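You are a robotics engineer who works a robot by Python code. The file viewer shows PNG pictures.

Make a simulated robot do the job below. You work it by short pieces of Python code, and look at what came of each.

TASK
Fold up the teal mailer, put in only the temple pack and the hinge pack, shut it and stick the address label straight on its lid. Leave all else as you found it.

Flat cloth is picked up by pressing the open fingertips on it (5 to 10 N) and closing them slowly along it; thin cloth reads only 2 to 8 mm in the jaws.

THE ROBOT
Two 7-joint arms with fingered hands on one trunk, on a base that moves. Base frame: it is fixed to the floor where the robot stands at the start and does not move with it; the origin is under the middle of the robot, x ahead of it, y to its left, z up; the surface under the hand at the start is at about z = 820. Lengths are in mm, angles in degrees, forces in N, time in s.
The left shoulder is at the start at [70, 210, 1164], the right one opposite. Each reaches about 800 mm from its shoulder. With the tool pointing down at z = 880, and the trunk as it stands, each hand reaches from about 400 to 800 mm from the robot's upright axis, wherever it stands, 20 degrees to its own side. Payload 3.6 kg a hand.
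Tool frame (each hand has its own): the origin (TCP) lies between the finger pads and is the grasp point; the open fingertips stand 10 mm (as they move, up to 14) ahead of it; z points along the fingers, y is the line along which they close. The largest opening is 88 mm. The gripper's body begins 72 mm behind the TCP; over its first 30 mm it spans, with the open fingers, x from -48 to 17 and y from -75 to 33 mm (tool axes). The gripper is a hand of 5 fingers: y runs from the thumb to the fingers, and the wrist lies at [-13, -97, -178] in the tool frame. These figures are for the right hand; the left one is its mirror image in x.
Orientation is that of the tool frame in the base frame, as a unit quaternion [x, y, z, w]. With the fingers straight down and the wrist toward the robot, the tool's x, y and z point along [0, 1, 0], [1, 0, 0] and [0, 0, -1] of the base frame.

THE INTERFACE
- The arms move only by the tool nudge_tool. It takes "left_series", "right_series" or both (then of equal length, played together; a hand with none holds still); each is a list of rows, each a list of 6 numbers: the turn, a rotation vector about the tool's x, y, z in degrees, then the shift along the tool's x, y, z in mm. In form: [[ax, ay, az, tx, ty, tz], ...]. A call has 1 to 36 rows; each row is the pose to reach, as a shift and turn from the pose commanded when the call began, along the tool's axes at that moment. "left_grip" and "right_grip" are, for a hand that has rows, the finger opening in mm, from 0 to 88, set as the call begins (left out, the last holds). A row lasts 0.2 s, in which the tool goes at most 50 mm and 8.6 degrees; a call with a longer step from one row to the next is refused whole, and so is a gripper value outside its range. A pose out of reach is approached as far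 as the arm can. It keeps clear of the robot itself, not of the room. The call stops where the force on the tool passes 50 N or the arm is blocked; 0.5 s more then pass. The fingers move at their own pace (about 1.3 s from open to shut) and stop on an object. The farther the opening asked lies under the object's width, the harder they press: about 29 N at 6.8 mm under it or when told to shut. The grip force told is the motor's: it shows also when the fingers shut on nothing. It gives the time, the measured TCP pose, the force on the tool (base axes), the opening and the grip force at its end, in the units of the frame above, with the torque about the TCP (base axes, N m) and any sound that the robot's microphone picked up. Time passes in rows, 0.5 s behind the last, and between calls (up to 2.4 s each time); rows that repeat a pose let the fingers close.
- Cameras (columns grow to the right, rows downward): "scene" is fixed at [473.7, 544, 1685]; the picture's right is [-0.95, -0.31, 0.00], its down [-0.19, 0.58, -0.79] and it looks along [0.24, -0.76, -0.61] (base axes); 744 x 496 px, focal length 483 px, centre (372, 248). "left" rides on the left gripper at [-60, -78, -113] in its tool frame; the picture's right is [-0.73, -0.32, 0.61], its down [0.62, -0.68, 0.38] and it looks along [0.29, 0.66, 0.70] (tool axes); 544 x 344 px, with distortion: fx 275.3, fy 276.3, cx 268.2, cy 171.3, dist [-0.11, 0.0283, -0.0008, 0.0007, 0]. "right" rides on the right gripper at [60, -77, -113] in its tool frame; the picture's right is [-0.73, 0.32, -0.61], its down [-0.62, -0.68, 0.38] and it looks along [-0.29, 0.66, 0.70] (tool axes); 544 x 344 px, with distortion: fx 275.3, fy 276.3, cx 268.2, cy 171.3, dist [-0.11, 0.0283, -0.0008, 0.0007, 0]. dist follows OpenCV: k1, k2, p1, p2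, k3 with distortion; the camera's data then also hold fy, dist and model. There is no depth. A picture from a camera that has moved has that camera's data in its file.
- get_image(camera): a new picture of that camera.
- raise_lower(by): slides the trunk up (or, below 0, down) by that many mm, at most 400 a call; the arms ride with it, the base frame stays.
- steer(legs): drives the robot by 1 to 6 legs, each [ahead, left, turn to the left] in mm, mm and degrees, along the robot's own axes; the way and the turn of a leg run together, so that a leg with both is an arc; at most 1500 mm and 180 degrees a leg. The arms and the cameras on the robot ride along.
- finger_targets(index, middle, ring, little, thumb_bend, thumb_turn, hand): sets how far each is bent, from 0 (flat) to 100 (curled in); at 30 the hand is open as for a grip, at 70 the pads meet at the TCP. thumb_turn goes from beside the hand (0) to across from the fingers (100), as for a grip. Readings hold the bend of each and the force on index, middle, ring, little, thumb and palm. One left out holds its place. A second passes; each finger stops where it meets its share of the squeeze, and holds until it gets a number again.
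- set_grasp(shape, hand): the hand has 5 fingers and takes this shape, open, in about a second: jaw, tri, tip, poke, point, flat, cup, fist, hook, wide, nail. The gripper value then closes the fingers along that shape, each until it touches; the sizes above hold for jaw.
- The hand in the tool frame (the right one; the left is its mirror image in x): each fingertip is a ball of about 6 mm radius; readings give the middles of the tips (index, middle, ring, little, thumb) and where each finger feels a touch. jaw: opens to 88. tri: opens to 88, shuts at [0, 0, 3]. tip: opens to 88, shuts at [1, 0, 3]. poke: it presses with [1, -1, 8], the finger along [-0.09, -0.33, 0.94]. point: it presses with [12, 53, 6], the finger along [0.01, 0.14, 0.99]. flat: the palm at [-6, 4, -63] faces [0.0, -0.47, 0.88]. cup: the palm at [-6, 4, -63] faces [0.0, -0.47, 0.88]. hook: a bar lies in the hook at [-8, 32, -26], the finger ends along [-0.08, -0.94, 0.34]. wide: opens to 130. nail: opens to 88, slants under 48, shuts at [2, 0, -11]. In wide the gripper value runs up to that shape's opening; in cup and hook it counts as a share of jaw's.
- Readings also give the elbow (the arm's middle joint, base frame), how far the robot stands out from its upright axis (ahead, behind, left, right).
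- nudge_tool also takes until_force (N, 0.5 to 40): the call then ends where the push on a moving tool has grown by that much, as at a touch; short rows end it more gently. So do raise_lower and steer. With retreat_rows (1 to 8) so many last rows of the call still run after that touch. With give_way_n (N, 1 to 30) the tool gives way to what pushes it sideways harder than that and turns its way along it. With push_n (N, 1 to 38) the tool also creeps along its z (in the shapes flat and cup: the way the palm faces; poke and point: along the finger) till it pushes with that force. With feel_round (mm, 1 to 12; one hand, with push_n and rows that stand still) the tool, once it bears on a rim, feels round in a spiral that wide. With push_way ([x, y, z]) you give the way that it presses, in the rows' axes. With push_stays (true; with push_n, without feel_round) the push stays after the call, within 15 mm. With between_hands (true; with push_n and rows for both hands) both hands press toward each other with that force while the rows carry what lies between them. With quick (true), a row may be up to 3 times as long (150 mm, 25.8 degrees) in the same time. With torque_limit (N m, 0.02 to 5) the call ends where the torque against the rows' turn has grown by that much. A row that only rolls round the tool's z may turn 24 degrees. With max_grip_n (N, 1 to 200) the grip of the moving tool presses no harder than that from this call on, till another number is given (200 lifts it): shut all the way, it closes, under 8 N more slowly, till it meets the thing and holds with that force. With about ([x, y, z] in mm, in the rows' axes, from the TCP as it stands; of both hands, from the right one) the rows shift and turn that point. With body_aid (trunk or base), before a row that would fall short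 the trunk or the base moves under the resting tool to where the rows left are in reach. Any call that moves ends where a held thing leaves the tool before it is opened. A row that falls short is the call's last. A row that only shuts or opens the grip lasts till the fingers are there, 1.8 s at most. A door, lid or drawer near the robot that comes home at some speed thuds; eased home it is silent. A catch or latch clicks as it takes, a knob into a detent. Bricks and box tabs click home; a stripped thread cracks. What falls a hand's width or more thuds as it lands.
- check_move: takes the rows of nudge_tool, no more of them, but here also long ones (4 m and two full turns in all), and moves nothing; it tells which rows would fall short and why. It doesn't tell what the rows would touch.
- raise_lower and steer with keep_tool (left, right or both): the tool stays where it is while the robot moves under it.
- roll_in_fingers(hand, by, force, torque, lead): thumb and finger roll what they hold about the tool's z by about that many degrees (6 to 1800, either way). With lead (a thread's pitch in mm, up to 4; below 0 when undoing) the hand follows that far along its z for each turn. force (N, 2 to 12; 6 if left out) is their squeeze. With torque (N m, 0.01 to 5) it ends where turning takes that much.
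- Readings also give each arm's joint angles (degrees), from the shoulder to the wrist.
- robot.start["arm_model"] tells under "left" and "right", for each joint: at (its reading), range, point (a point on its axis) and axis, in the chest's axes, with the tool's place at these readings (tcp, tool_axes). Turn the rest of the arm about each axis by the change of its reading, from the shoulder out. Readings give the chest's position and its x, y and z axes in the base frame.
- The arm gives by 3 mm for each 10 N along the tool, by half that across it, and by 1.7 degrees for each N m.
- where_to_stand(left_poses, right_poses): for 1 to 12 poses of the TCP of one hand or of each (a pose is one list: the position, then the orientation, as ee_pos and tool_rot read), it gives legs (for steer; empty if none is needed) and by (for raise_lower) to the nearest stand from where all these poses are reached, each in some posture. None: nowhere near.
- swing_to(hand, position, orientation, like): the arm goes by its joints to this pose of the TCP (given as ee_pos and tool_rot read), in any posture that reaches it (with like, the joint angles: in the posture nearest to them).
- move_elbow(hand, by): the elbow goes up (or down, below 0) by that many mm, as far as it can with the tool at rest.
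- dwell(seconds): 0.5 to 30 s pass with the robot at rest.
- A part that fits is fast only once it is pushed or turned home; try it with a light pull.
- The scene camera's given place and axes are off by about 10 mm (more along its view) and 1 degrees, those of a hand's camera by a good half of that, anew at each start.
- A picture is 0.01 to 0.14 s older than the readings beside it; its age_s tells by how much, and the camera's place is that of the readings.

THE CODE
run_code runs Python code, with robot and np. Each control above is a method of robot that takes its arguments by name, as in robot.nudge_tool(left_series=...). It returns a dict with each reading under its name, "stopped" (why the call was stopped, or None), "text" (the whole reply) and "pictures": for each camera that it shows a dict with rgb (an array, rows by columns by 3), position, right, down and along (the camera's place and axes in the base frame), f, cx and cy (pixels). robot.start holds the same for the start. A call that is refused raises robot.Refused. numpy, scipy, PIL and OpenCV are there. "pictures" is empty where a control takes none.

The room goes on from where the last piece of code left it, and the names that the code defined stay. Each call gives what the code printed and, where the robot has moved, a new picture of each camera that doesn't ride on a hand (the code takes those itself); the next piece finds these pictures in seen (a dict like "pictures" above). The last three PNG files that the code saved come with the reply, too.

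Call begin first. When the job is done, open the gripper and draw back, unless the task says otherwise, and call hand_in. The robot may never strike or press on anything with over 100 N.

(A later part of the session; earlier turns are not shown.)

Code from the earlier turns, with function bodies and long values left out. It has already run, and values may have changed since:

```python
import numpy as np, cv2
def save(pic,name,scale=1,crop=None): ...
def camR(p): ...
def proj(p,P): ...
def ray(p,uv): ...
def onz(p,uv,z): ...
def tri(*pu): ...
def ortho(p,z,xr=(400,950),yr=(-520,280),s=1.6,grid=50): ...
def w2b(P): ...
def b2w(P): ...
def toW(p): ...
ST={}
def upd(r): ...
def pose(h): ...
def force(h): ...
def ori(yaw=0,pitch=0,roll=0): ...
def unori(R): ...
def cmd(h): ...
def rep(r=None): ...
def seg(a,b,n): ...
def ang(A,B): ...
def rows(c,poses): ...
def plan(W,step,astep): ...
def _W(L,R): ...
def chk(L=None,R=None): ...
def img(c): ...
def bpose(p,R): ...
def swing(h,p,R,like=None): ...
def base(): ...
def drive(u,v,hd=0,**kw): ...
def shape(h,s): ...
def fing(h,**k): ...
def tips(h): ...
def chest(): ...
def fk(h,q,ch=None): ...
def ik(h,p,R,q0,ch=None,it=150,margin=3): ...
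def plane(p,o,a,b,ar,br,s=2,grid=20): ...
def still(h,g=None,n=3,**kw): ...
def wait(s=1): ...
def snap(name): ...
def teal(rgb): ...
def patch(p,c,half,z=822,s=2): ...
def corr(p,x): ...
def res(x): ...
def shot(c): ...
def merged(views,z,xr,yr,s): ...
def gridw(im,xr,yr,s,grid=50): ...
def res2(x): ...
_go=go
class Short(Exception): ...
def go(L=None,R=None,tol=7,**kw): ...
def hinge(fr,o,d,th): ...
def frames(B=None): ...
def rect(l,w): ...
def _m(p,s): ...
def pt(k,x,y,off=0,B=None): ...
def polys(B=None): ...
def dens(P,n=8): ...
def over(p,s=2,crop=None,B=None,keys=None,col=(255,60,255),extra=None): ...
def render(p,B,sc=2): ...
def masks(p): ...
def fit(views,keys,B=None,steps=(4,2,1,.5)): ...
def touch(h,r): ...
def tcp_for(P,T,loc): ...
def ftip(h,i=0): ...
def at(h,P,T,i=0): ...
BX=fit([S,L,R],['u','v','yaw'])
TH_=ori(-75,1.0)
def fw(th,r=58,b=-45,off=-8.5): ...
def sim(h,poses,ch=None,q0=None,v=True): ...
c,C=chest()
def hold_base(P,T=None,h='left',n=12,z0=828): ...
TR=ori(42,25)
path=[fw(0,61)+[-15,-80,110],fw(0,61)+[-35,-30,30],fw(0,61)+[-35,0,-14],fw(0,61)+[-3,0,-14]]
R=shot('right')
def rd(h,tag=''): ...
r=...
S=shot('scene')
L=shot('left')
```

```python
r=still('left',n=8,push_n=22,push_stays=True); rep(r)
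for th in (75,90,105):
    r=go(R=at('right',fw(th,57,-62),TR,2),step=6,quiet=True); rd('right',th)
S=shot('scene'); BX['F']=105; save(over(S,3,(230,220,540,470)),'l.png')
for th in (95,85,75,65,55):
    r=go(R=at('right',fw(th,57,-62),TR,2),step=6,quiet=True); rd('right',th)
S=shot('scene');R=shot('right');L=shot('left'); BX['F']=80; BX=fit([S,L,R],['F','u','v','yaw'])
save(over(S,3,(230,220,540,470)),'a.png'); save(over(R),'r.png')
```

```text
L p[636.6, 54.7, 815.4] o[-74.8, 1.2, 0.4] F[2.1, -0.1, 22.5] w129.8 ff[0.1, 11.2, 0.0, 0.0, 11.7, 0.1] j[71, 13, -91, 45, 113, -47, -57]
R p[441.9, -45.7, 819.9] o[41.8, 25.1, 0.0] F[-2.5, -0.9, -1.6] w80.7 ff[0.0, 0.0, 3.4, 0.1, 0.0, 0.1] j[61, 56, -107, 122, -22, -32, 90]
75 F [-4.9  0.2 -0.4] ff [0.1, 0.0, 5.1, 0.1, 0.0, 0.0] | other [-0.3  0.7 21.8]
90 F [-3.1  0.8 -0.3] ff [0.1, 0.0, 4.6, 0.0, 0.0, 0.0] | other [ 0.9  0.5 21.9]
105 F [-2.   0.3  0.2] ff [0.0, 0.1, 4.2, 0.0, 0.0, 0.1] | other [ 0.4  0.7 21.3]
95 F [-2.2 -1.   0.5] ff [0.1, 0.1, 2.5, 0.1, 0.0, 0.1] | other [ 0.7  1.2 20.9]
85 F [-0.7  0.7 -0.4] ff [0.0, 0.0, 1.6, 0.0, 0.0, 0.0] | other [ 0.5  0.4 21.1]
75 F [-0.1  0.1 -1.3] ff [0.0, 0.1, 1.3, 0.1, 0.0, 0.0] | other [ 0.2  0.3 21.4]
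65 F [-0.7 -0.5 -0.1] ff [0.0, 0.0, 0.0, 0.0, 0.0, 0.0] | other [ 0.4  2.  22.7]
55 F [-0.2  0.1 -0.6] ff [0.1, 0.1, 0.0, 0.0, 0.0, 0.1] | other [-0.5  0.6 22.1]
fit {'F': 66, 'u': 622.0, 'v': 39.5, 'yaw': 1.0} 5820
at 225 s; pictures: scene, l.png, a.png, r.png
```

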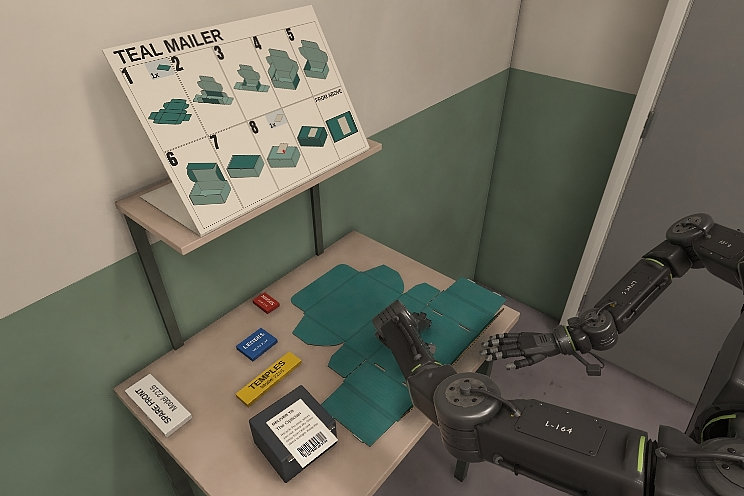

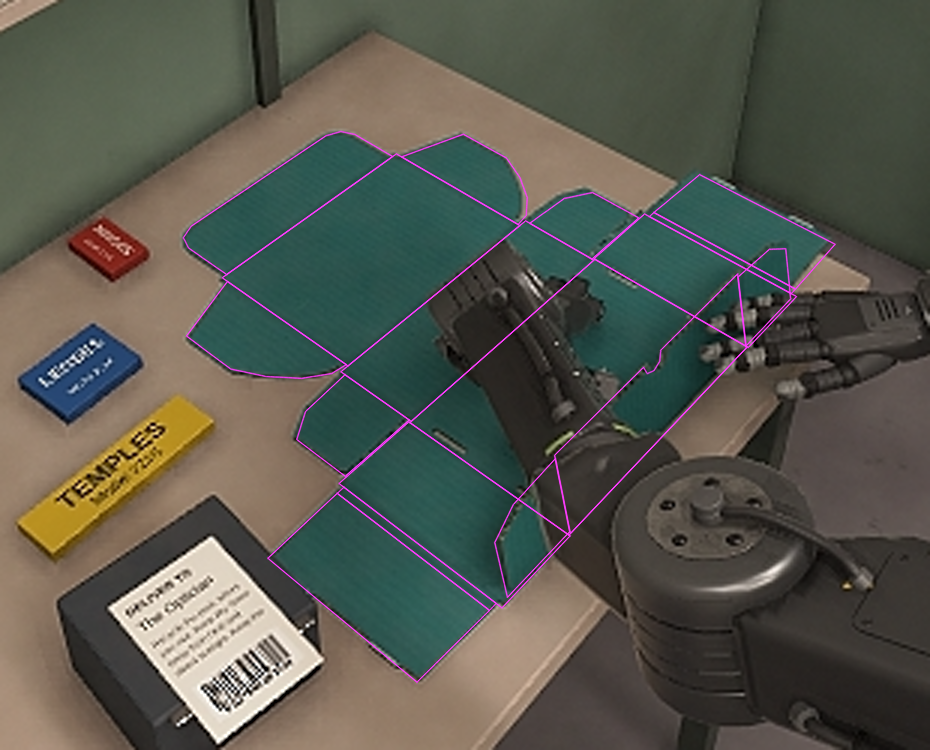

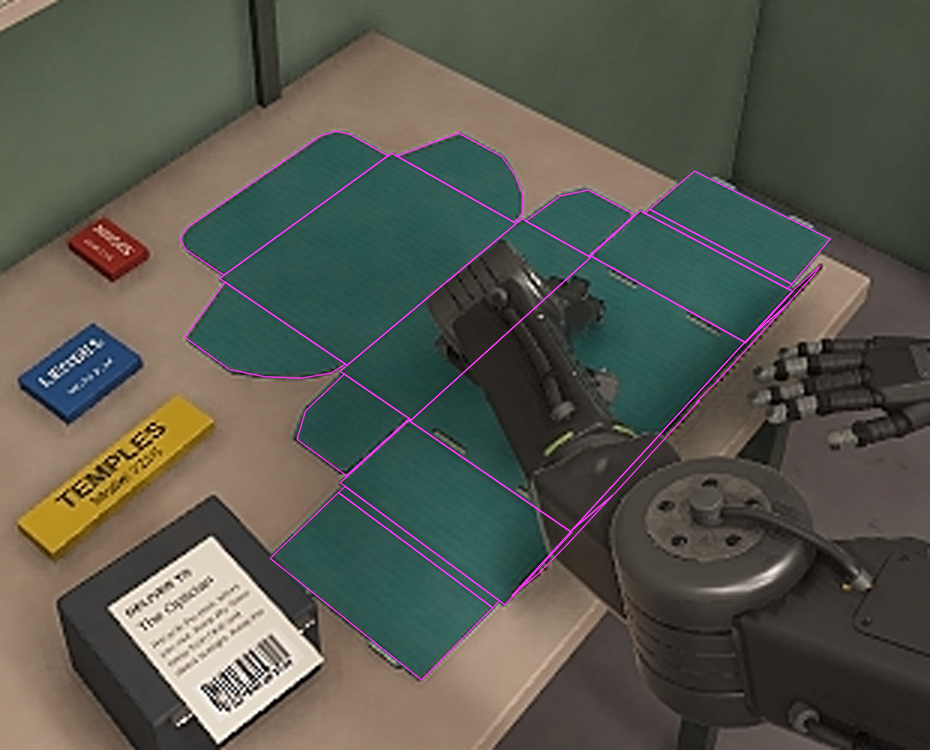

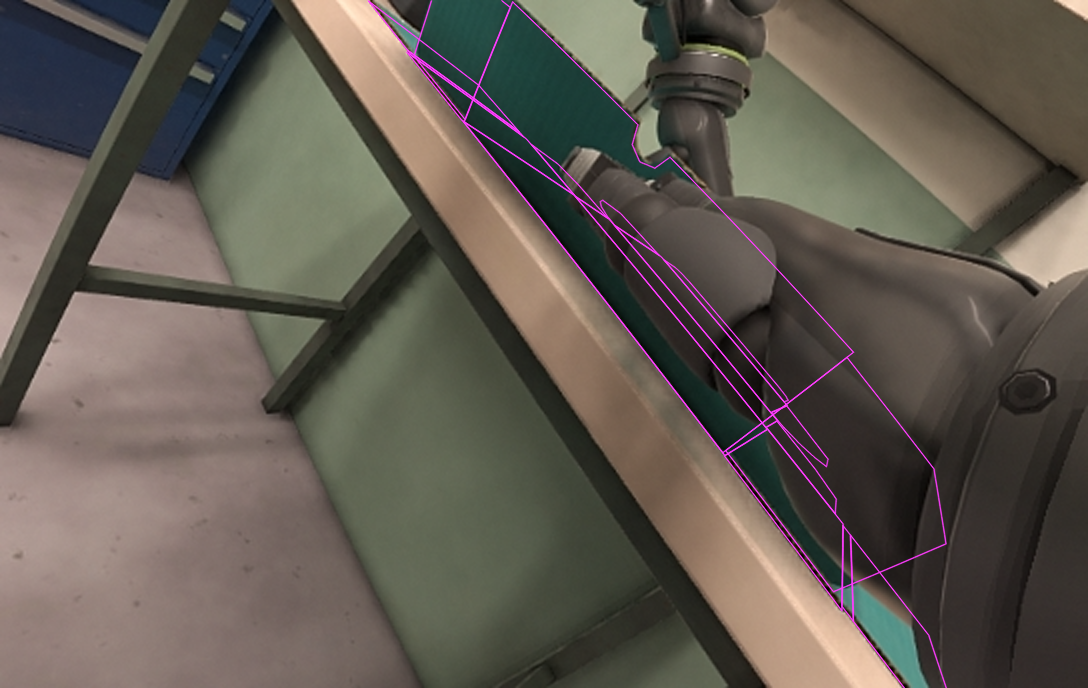

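```python
go(R=[at('right',fw(th,57,-62),TR,2) for th in (70,85,100,110)],step=8,quiet=True); rd('right',110)
for th in (118,126):
    r=go(R=at('right',fw(th,57,-62),TR,2),step=6,quiet=True); rd('right',th)
S=shot('scene'); BX['F']=126; print(fit([S],['F'])['F']); save(over(S,3,(230,220,540,470)),'l.png')
go(R=[at('right',fw(th,57,-62),TR,2) for th in (110,95,80,65)],step=8,quiet=True); wait(2)
S=shot('scene');R=shot('right');L=shot('left'); BX['F']=86; BX=fit([S,L,R],['F','u','v','yaw'])
save(over(S,3,(230,220,540,470)),'a.png'); save(over(R),'r.png')
```

```text
110 F [-3.5  0.4  0.7] ff [0.1, 0.2, 3.4, 0.1, 0.0, 0.0] | other [ 0.5  0.7 21.5]
118 F [-4.  -0.8 -0.8] ff [0.0, 0.1, 4.0, 0.0, 0.0, 0.1] | other [-0.1  1.4 21.2]
126 F [-2.8 -1.6  2.2] ff [0.0, 0.1, 3.8, 0.1, 0.0, 0.1] | other [ 0.4  1.3 20.3]
fit {'F': 126} 2391
126
fit {'F': 78, 'u': 626.0, 'v': 39.5, 'yaw': 0.2} 6873
at 233 s; pictures: scene, l.png, a.png, r.png
```

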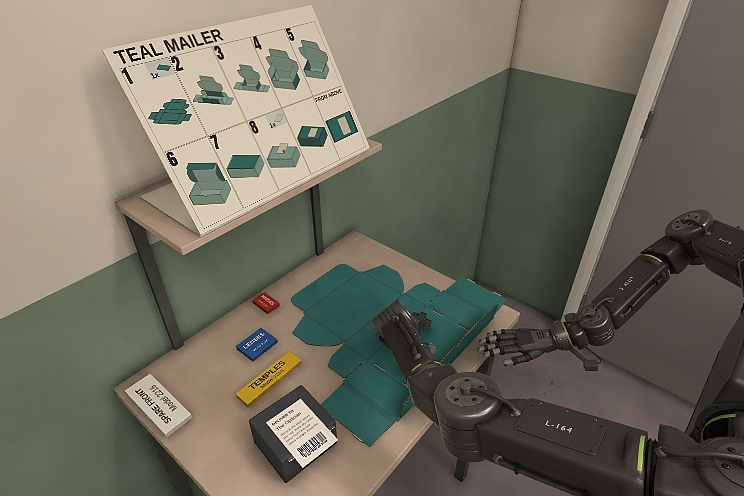

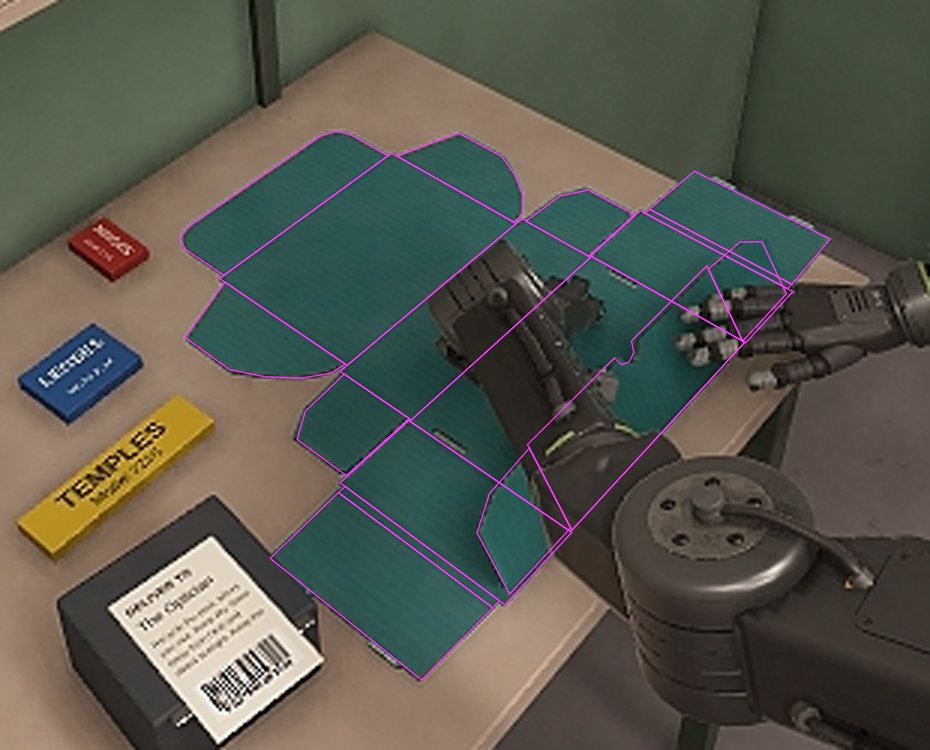

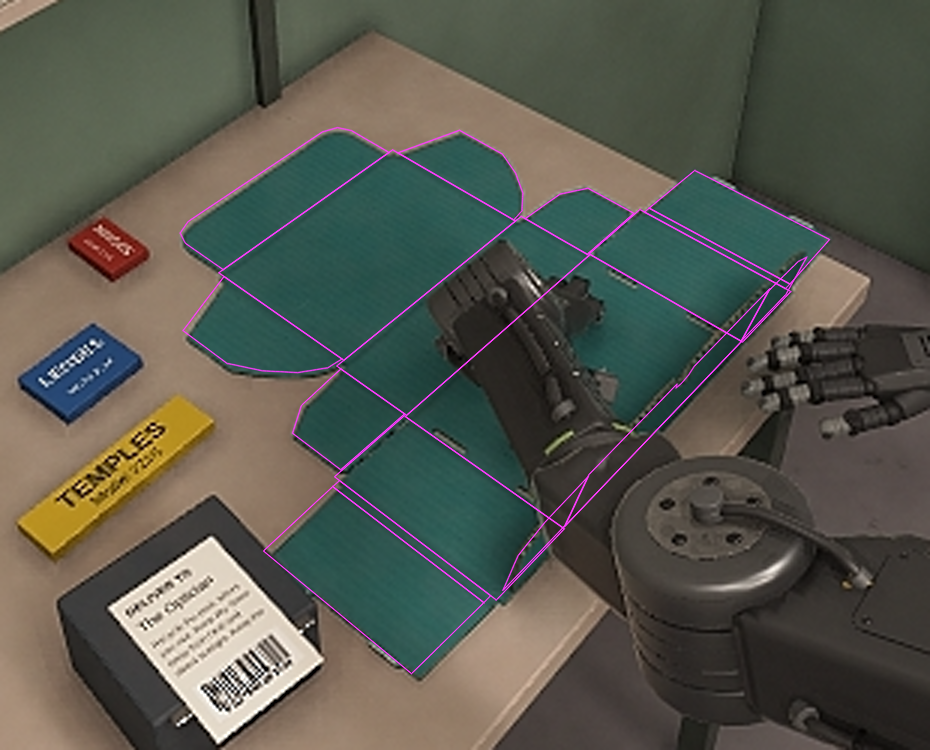

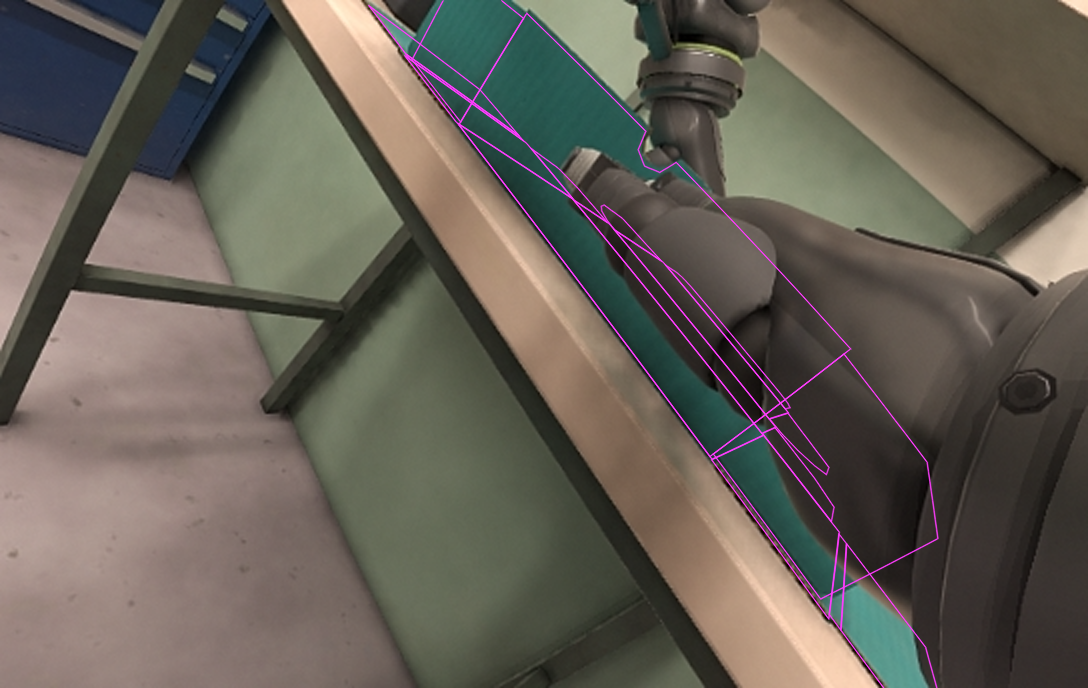

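```python
def masks(p):
    a=cv2.GaussianBlur(p['rgb'],(0,0),.6).astype(np.float32); r,g,b=a[...,0],a[...,1],a[...,2]
    t=((g-r)/(g+r+10)>0.15)&(b>r*1.1)&(g>b*.9)
    bg=(~t)&(((r>125)&(r>b*1.18))|((g>b*1.12)&(g>r*1.05)&(g>50)))
    return t,bg
BX.update(u=622,v=39.5,yaw=1.0,F=87)
print(fit([S],['u','v','yaw','F'])['F']); print(fit([R],['F'])['F'])
save(np.hstack([over(S,4,(370,290,520,460),dict(BX,F=f),['F','eFL','eFR']) for f in(84,88)]),'a.png'); save(over(R),'r.png')
```

```text
fit {'u': 622.5, 'v': 38.5, 'yaw': 1.0, 'F': 95} 2711
95
fit {'F': 81} 842
81
at 233 s; pictures: a.png, r.png
```

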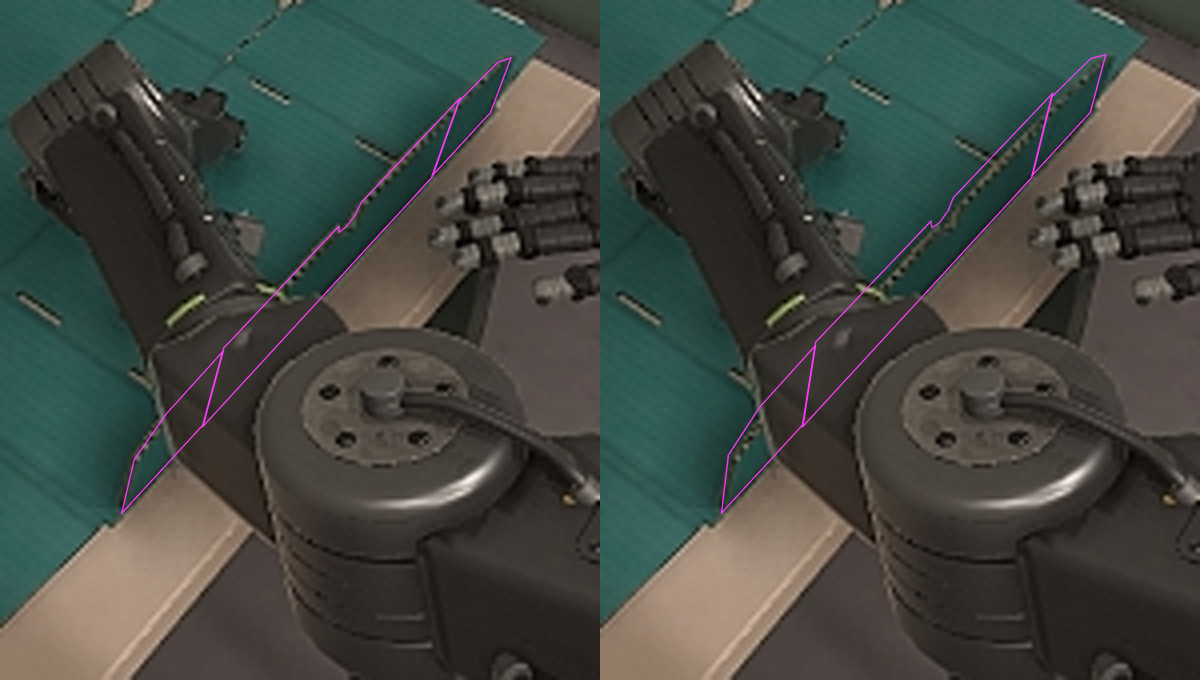

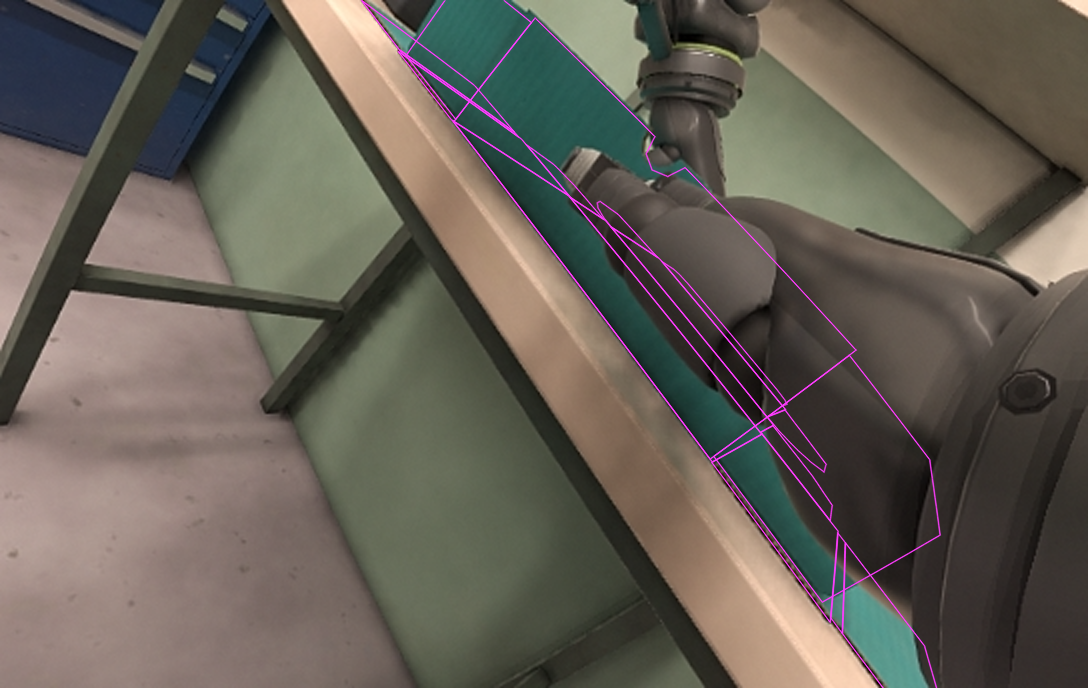

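```python
go(R=[at('right',fw(th,57,-62),TR,2) for th in (80,95,110,122,131)],step=8,hold=1,quiet=True); rd('right',131)
go(R=[at('right',fw(th,57,-62),TR,2) for th in (115,100,85,65)],step=8,quiet=True)
p,T=cmd('left'); go(L=[(p+[0,0,25],T),([640,150,950],ori(-60,0)),([620,230,960],ori(-45,0))],quiet=True)
p,T=pose('right'); go(R=[(p+[-5,-20,60],T),([520,-70,940],ori(25,5))])
shape('right','jaw'); wait(1)
S=shot('scene');R=shot('right');L=shot('left'); BX=fit([S,L,R],['u','v','yaw'])
BX['F']=87
save(over(S,3,(230,220,540,470)),'a.png'); save(over(R),'r.png'); save(over(L),'l.png')
```

```text
131 F [-3.6  1.   1.4] ff [0.0, 0.1, 3.6, 0.1, 0.0, 0.1] | other [ 1.1  1.  21.1]
L p[619.7, 234.0, 956.8] o[-45.3, -0.4, -0.2] F[-0.9, -0.1, -0.8] w129.3 ff[0.0, 0.0, 0.0, 0.0, 0.0, 0.1] j[92, 48, -99, 84, 99, -46, -12]
R p[519.0, -73.0, 939.9] o[24.8, 5.3, 0.4] F[0.4, -0.6, 0.6] w80.7 ff[0.0, 0.0, 0.0, 0.0, 0.0, 0.0] j[105, 47, -120, 121, 45, -45, 71]
right jaw [[4.5, 50.0, 1.9], [-8.8, 52.4, 3.2], [-24.1, 52.0, -1.1], [-37.8, 50.7, -17.8], [6.3, -42.8, 4.9]] [30.0, 28.0, 28.0, 23.0, 33.0, 90.0]
fit {'u': 623, 'v': 38.5, 'yaw': 1.0} 5060
at 245 s; pictures: scene, a.png, r.png, l.png
```

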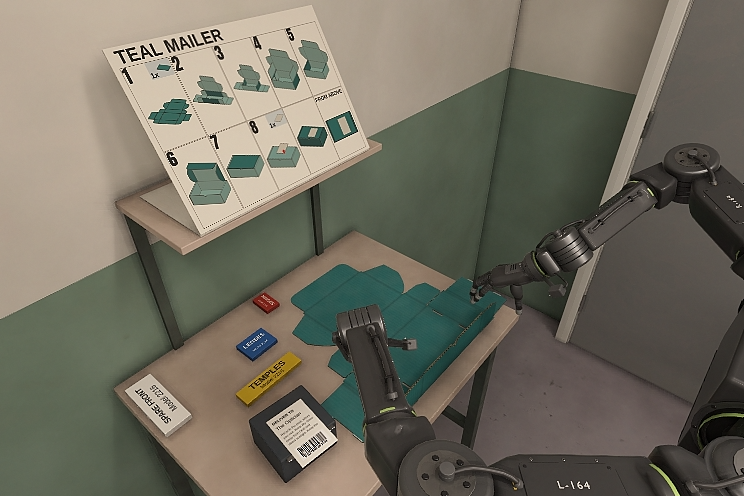

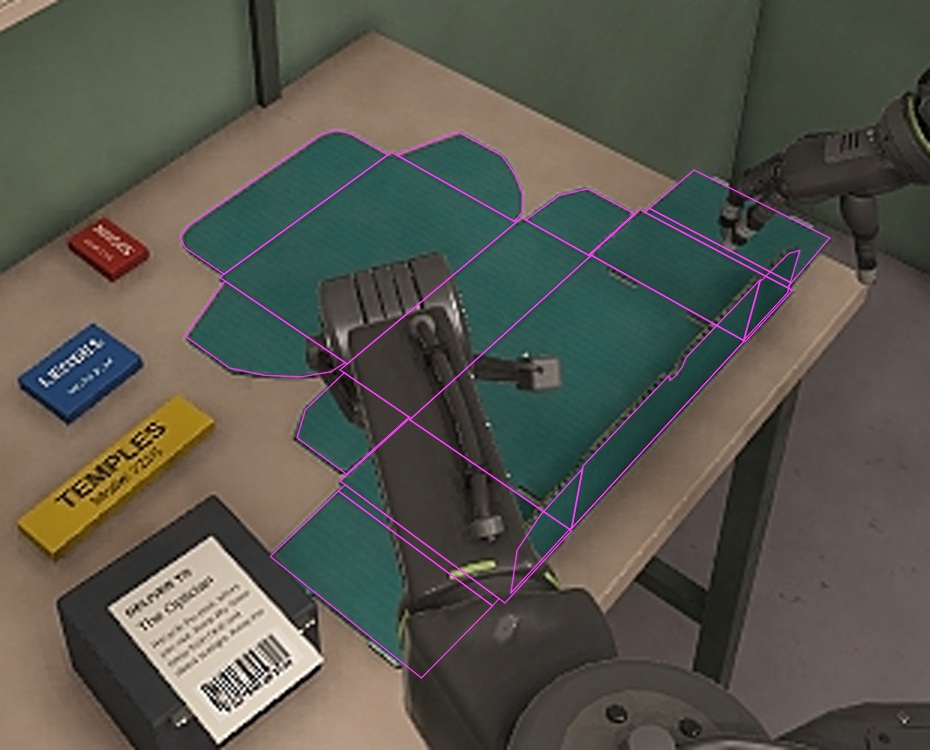

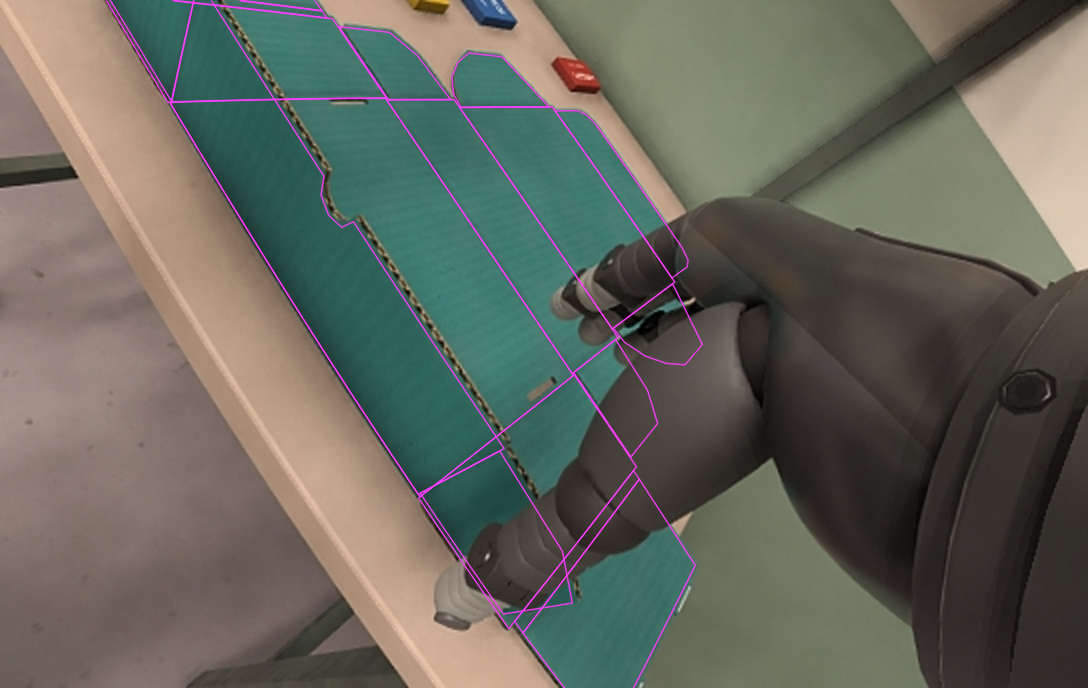

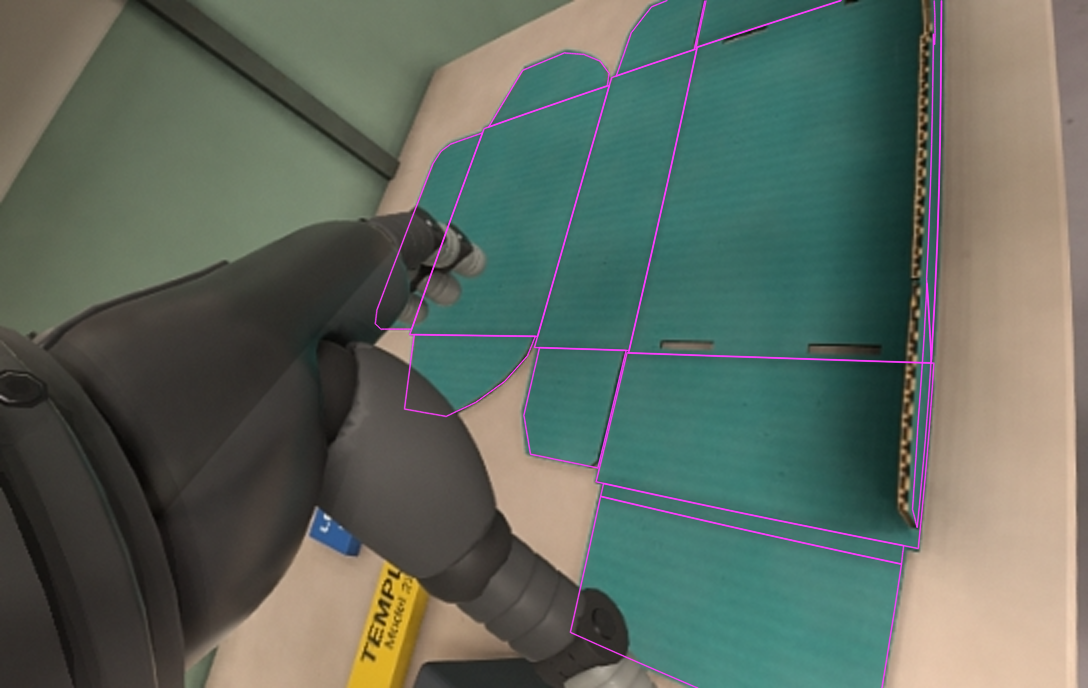

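```python
T0=ori(1,0)
chk(R=[([547,0,930],T0),([547,0,868],T0),([535,-92,868],T0)])
go(R=([547,0,930],T0),rg=50,quiet=True)
go(R=([547,0,868],T0),hold=1,step=15,quiet=True); print(tips('right').round(1))
r=still('right',0,n=5); rep(r); print(tips('right').round(1),ST['right_finger_force'])
R=shot('right'); save(over(R),'r.png')
```

```text
every row is in reach
right fingertips at the last pose, as now bent (base frame): [[498.0, -315.0, 866.0], [494.0, -328.0, 865.0], [488.0, -341.0, 868.0], [481.0, -352.0, 884.0], [405.0, -280.0, 867.0]]
[[576.7   4.5 866.8]
 [576.8  -9.1 867.8]
 [578.3 -23.2 870.7]
 [579.8 -36.3 881.3]
 [515.4  -1.6 869.4]]
L p[619.8, 234.3, 956.4] o[-45.3, -0.4, -0.2] F[-0.0, 0.5, -0.1] w129.3 ff[0.0, 0.0, 0.1, 0.0, 0.0, 0.0] j[91, 48, -99, 84, 99, -45, -12]
R p[546.3, -0.5, 871.1] o[1.0, 0.1, -0.1] F[-1.0, 0.2, -0.5] w0.1 ff[17.2, 5.1, 4.9, 0.5, 27.5, 0.1] j[92, 23, -116, 103, 44, -64, 98]
[[ 5.458e+02  4.500e+00  8.682e+02]
 [ 5.470e+02 -6.900e+00  8.701e+02]
 [ 5.460e+02 -2.210e+01  8.700e+02]
 [ 5.471e+02 -3.700e+01  8.823e+02]
 [ 5.385e+02  4.000e-01  8.686e+02]] 28.8
at 253 s; pictures: scene, r.png
```

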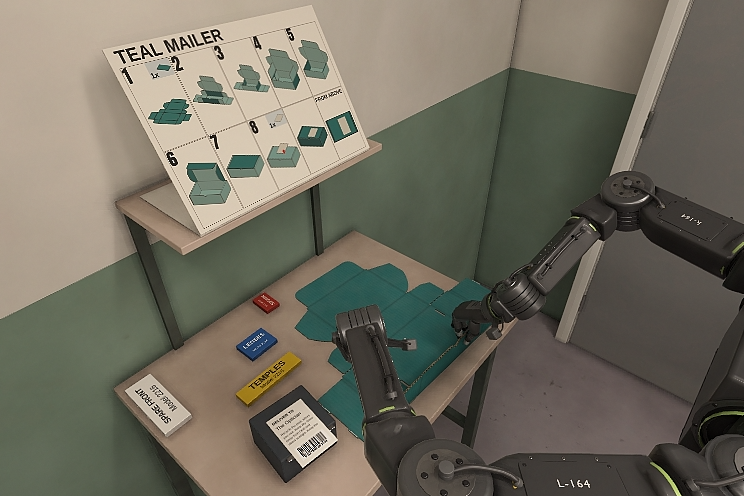

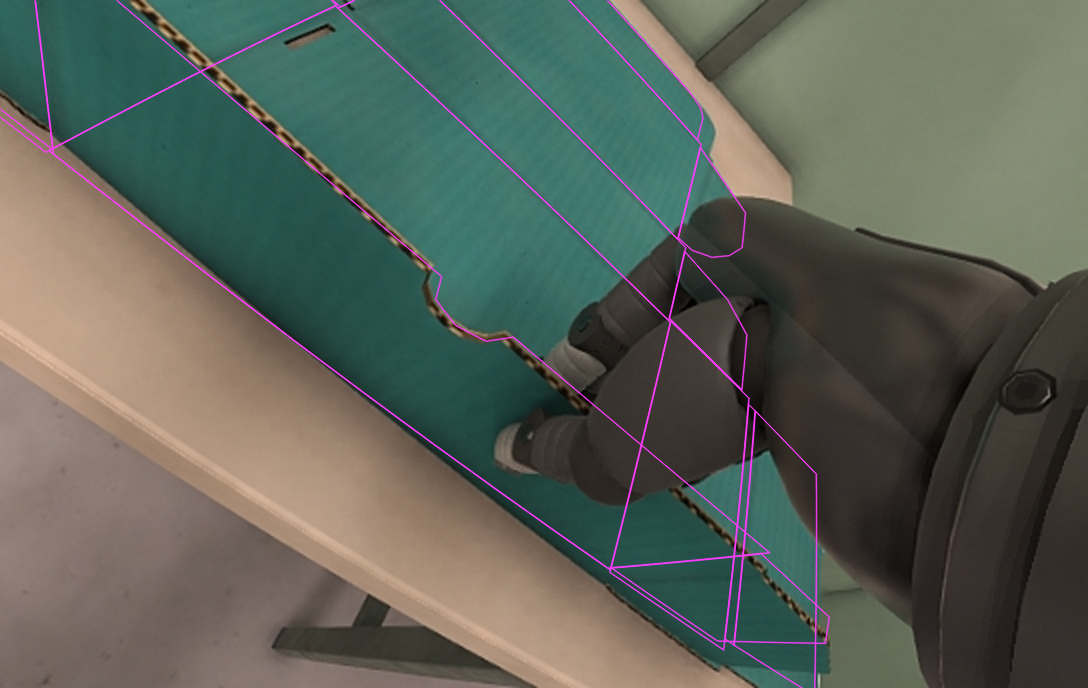

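```python
np.set_printoptions(suppress=True,precision=1,linewidth=160)
S=shot('scene'); BX['F']=89; BX=fit([S],['u','v','yaw'])
p,T=pose('right'); dy=-BX['yaw']
go(R=(p+[-5,-85,0.5],ori(1+dy,0)),step=8,hold=2)
S=shot('scene');L=shot('left'); BX['v']-=80;BX['yaw']=0; BX=fit([S,L],['u','v','yaw'])
save(over(S,3,(260,220,570,470)),'a.png'); save(ortho(S,820,(420,1100),(-400,400),1.4),'r.png')
```

```text
fit {'u': 622, 'v': 36.5, 'yaw': -1.4} 2675
L p[619.6, 234.0, 956.5] o[-45.3, -0.4, -0.2] F[-1.0, -0.0, -0.3] w129.3 ff[0.0, 0.0, 0.0, 0.0, 0.0, 0.0] j[91, 48, -99, 84, 99, -45, -12]
R p[543.6, -85.0, 869.9] o[2.4, 0.1, 0.1] F[0.2, 1.4, 1.0] w0.1 ff[18.0, 5.0, 4.5, 0.9, 28.2, 0.0] j[93, 38, -119, 110, 40, -57, 92]
fit {'u': 619.0, 'v': -47.5, 'yaw': -0.2} 3024
at 255 s; pictures: scene, a.png, r.png
```

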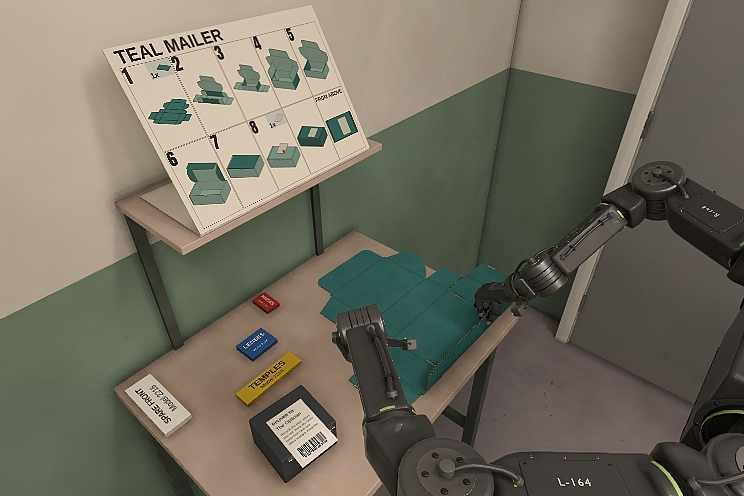

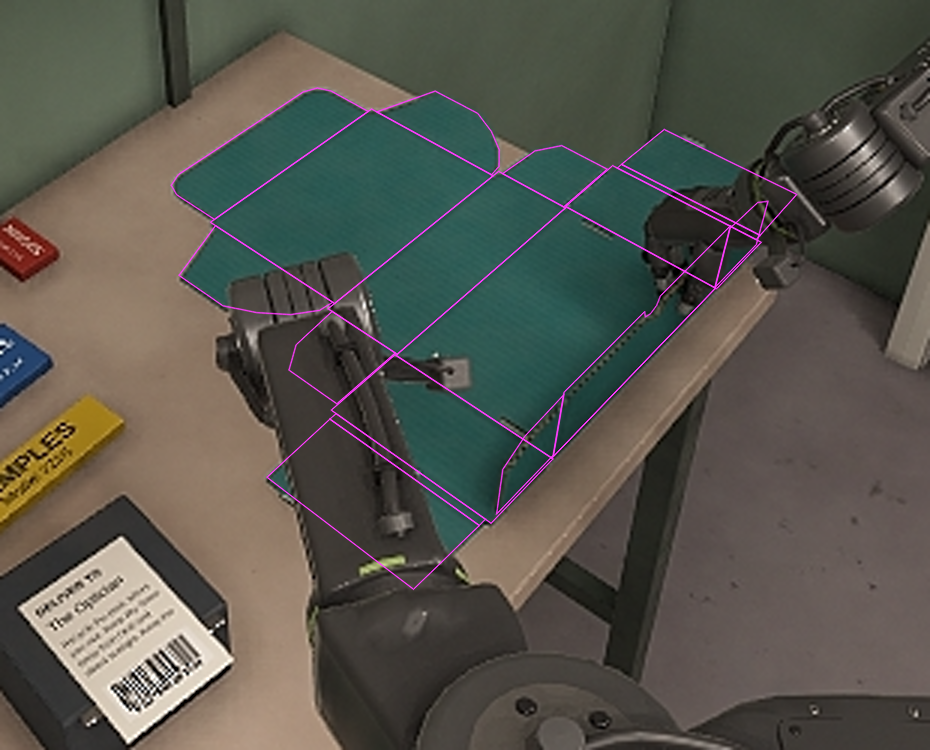

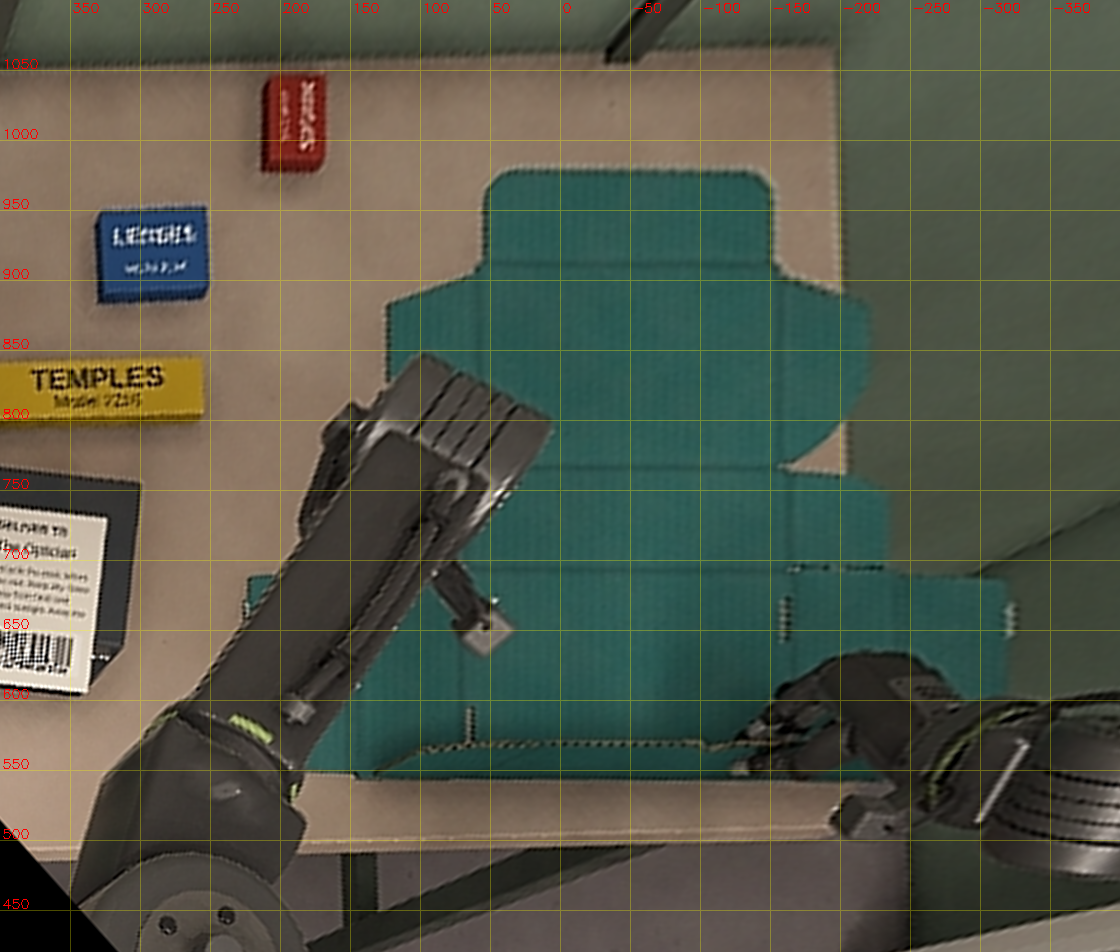

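```python
p,T=pose('right')
go(R=(p+[-18,-68,0],T),step=8,hold=2,quiet=True)
still('right',45,n=5)
p,T=pose('right'); go(R=(p+[0,0,75],T),step=15,quiet=True)
S=shot('scene');L=shot('left');R=shot('right'); BX['v']-=68;BX['u']-=18; BX=fit([S,L,R],['u','v','yaw'])
save(over(S,3,(260,220,570,470)),'a.png')
chk(L=([480,330,1000],ori(-130,-5)))
```

```text
fit {'u': 601.0, 'v': -118.5, 'yaw': -1.8} 4938
every row is in reach
left fingertips at the last pose, as now bent (base frame): [[505.0, 76.0, 1005.0], [512.0, 62.0, 1004.0], [517.0, 50.0, 1008.0], [528.0, 39.0, 1026.0], [634.0, 134.0, 1019.0]]
at 262 s; pictures: scene, a.png
```

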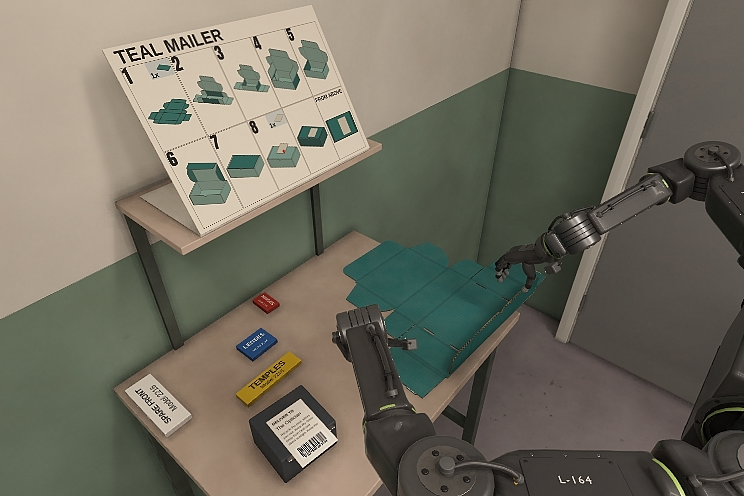

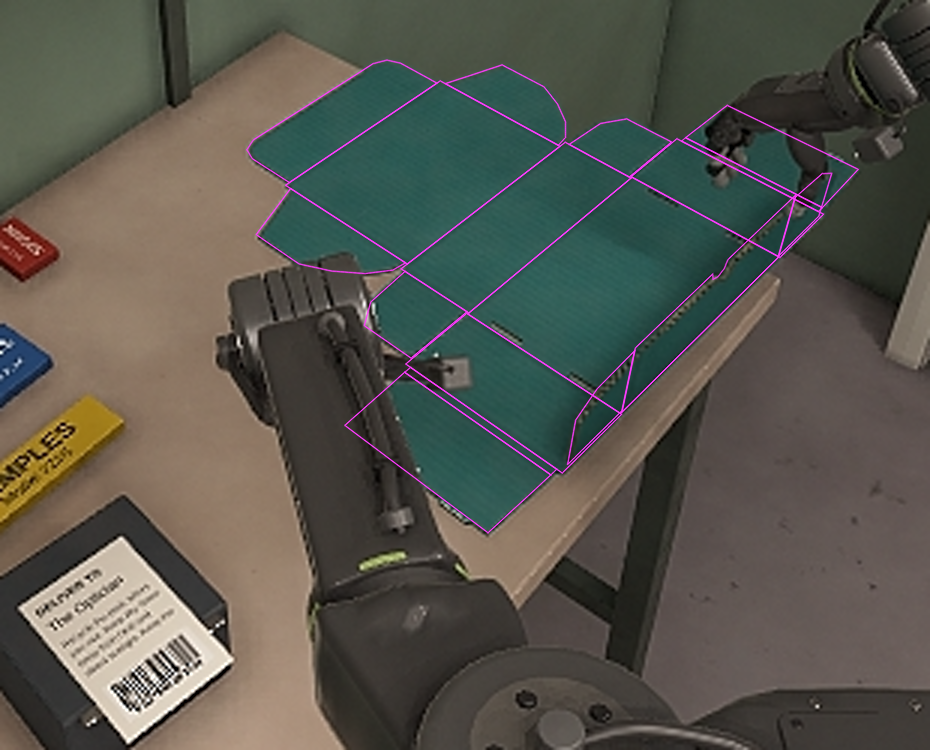

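```python
go(R=([520,-160,1000],ori(10,0)),quiet=True)
chk(R=([400,-250,980],ori(80,-20)))
go(R=([400,-250,980],ori(80,-20)))
R=shot('right'); save(R,'r.png',2); save(ortho(R,0,(-300,900),(-500,700),.8,100),'a.png')
```

```text
every row is in reach
right fingertips at the last pose, as now bent (base frame): [[274.0, -367.0, 967.0], [285.0, -375.0, 967.0], [298.0, -382.0, 970.0], [310.0, -385.0, 979.0], [248.0, -414.0, 988.0]]
L p[619.8, 233.3, 955.8] o[-45.3, -0.5, -0.3] F[-0.2, 1.0, -0.5] w129.3 ff[0.1, 0.0, 0.0, 0.1, 0.0, 0.0] j[91, 48, -99, 84, 99, -45, -12]
R p[401.7, -250.9, 979.5] o[79.9, -19.8, -0.1] F[0.8, 0.0, 0.7] w44.6 ff[0.1, 0.1, 0.0, 0.0, 0.0, 0.1] j[118, 75, -121, 122, 104, -69, -38]
at 266 s; pictures: scene, r.png, a.png
```

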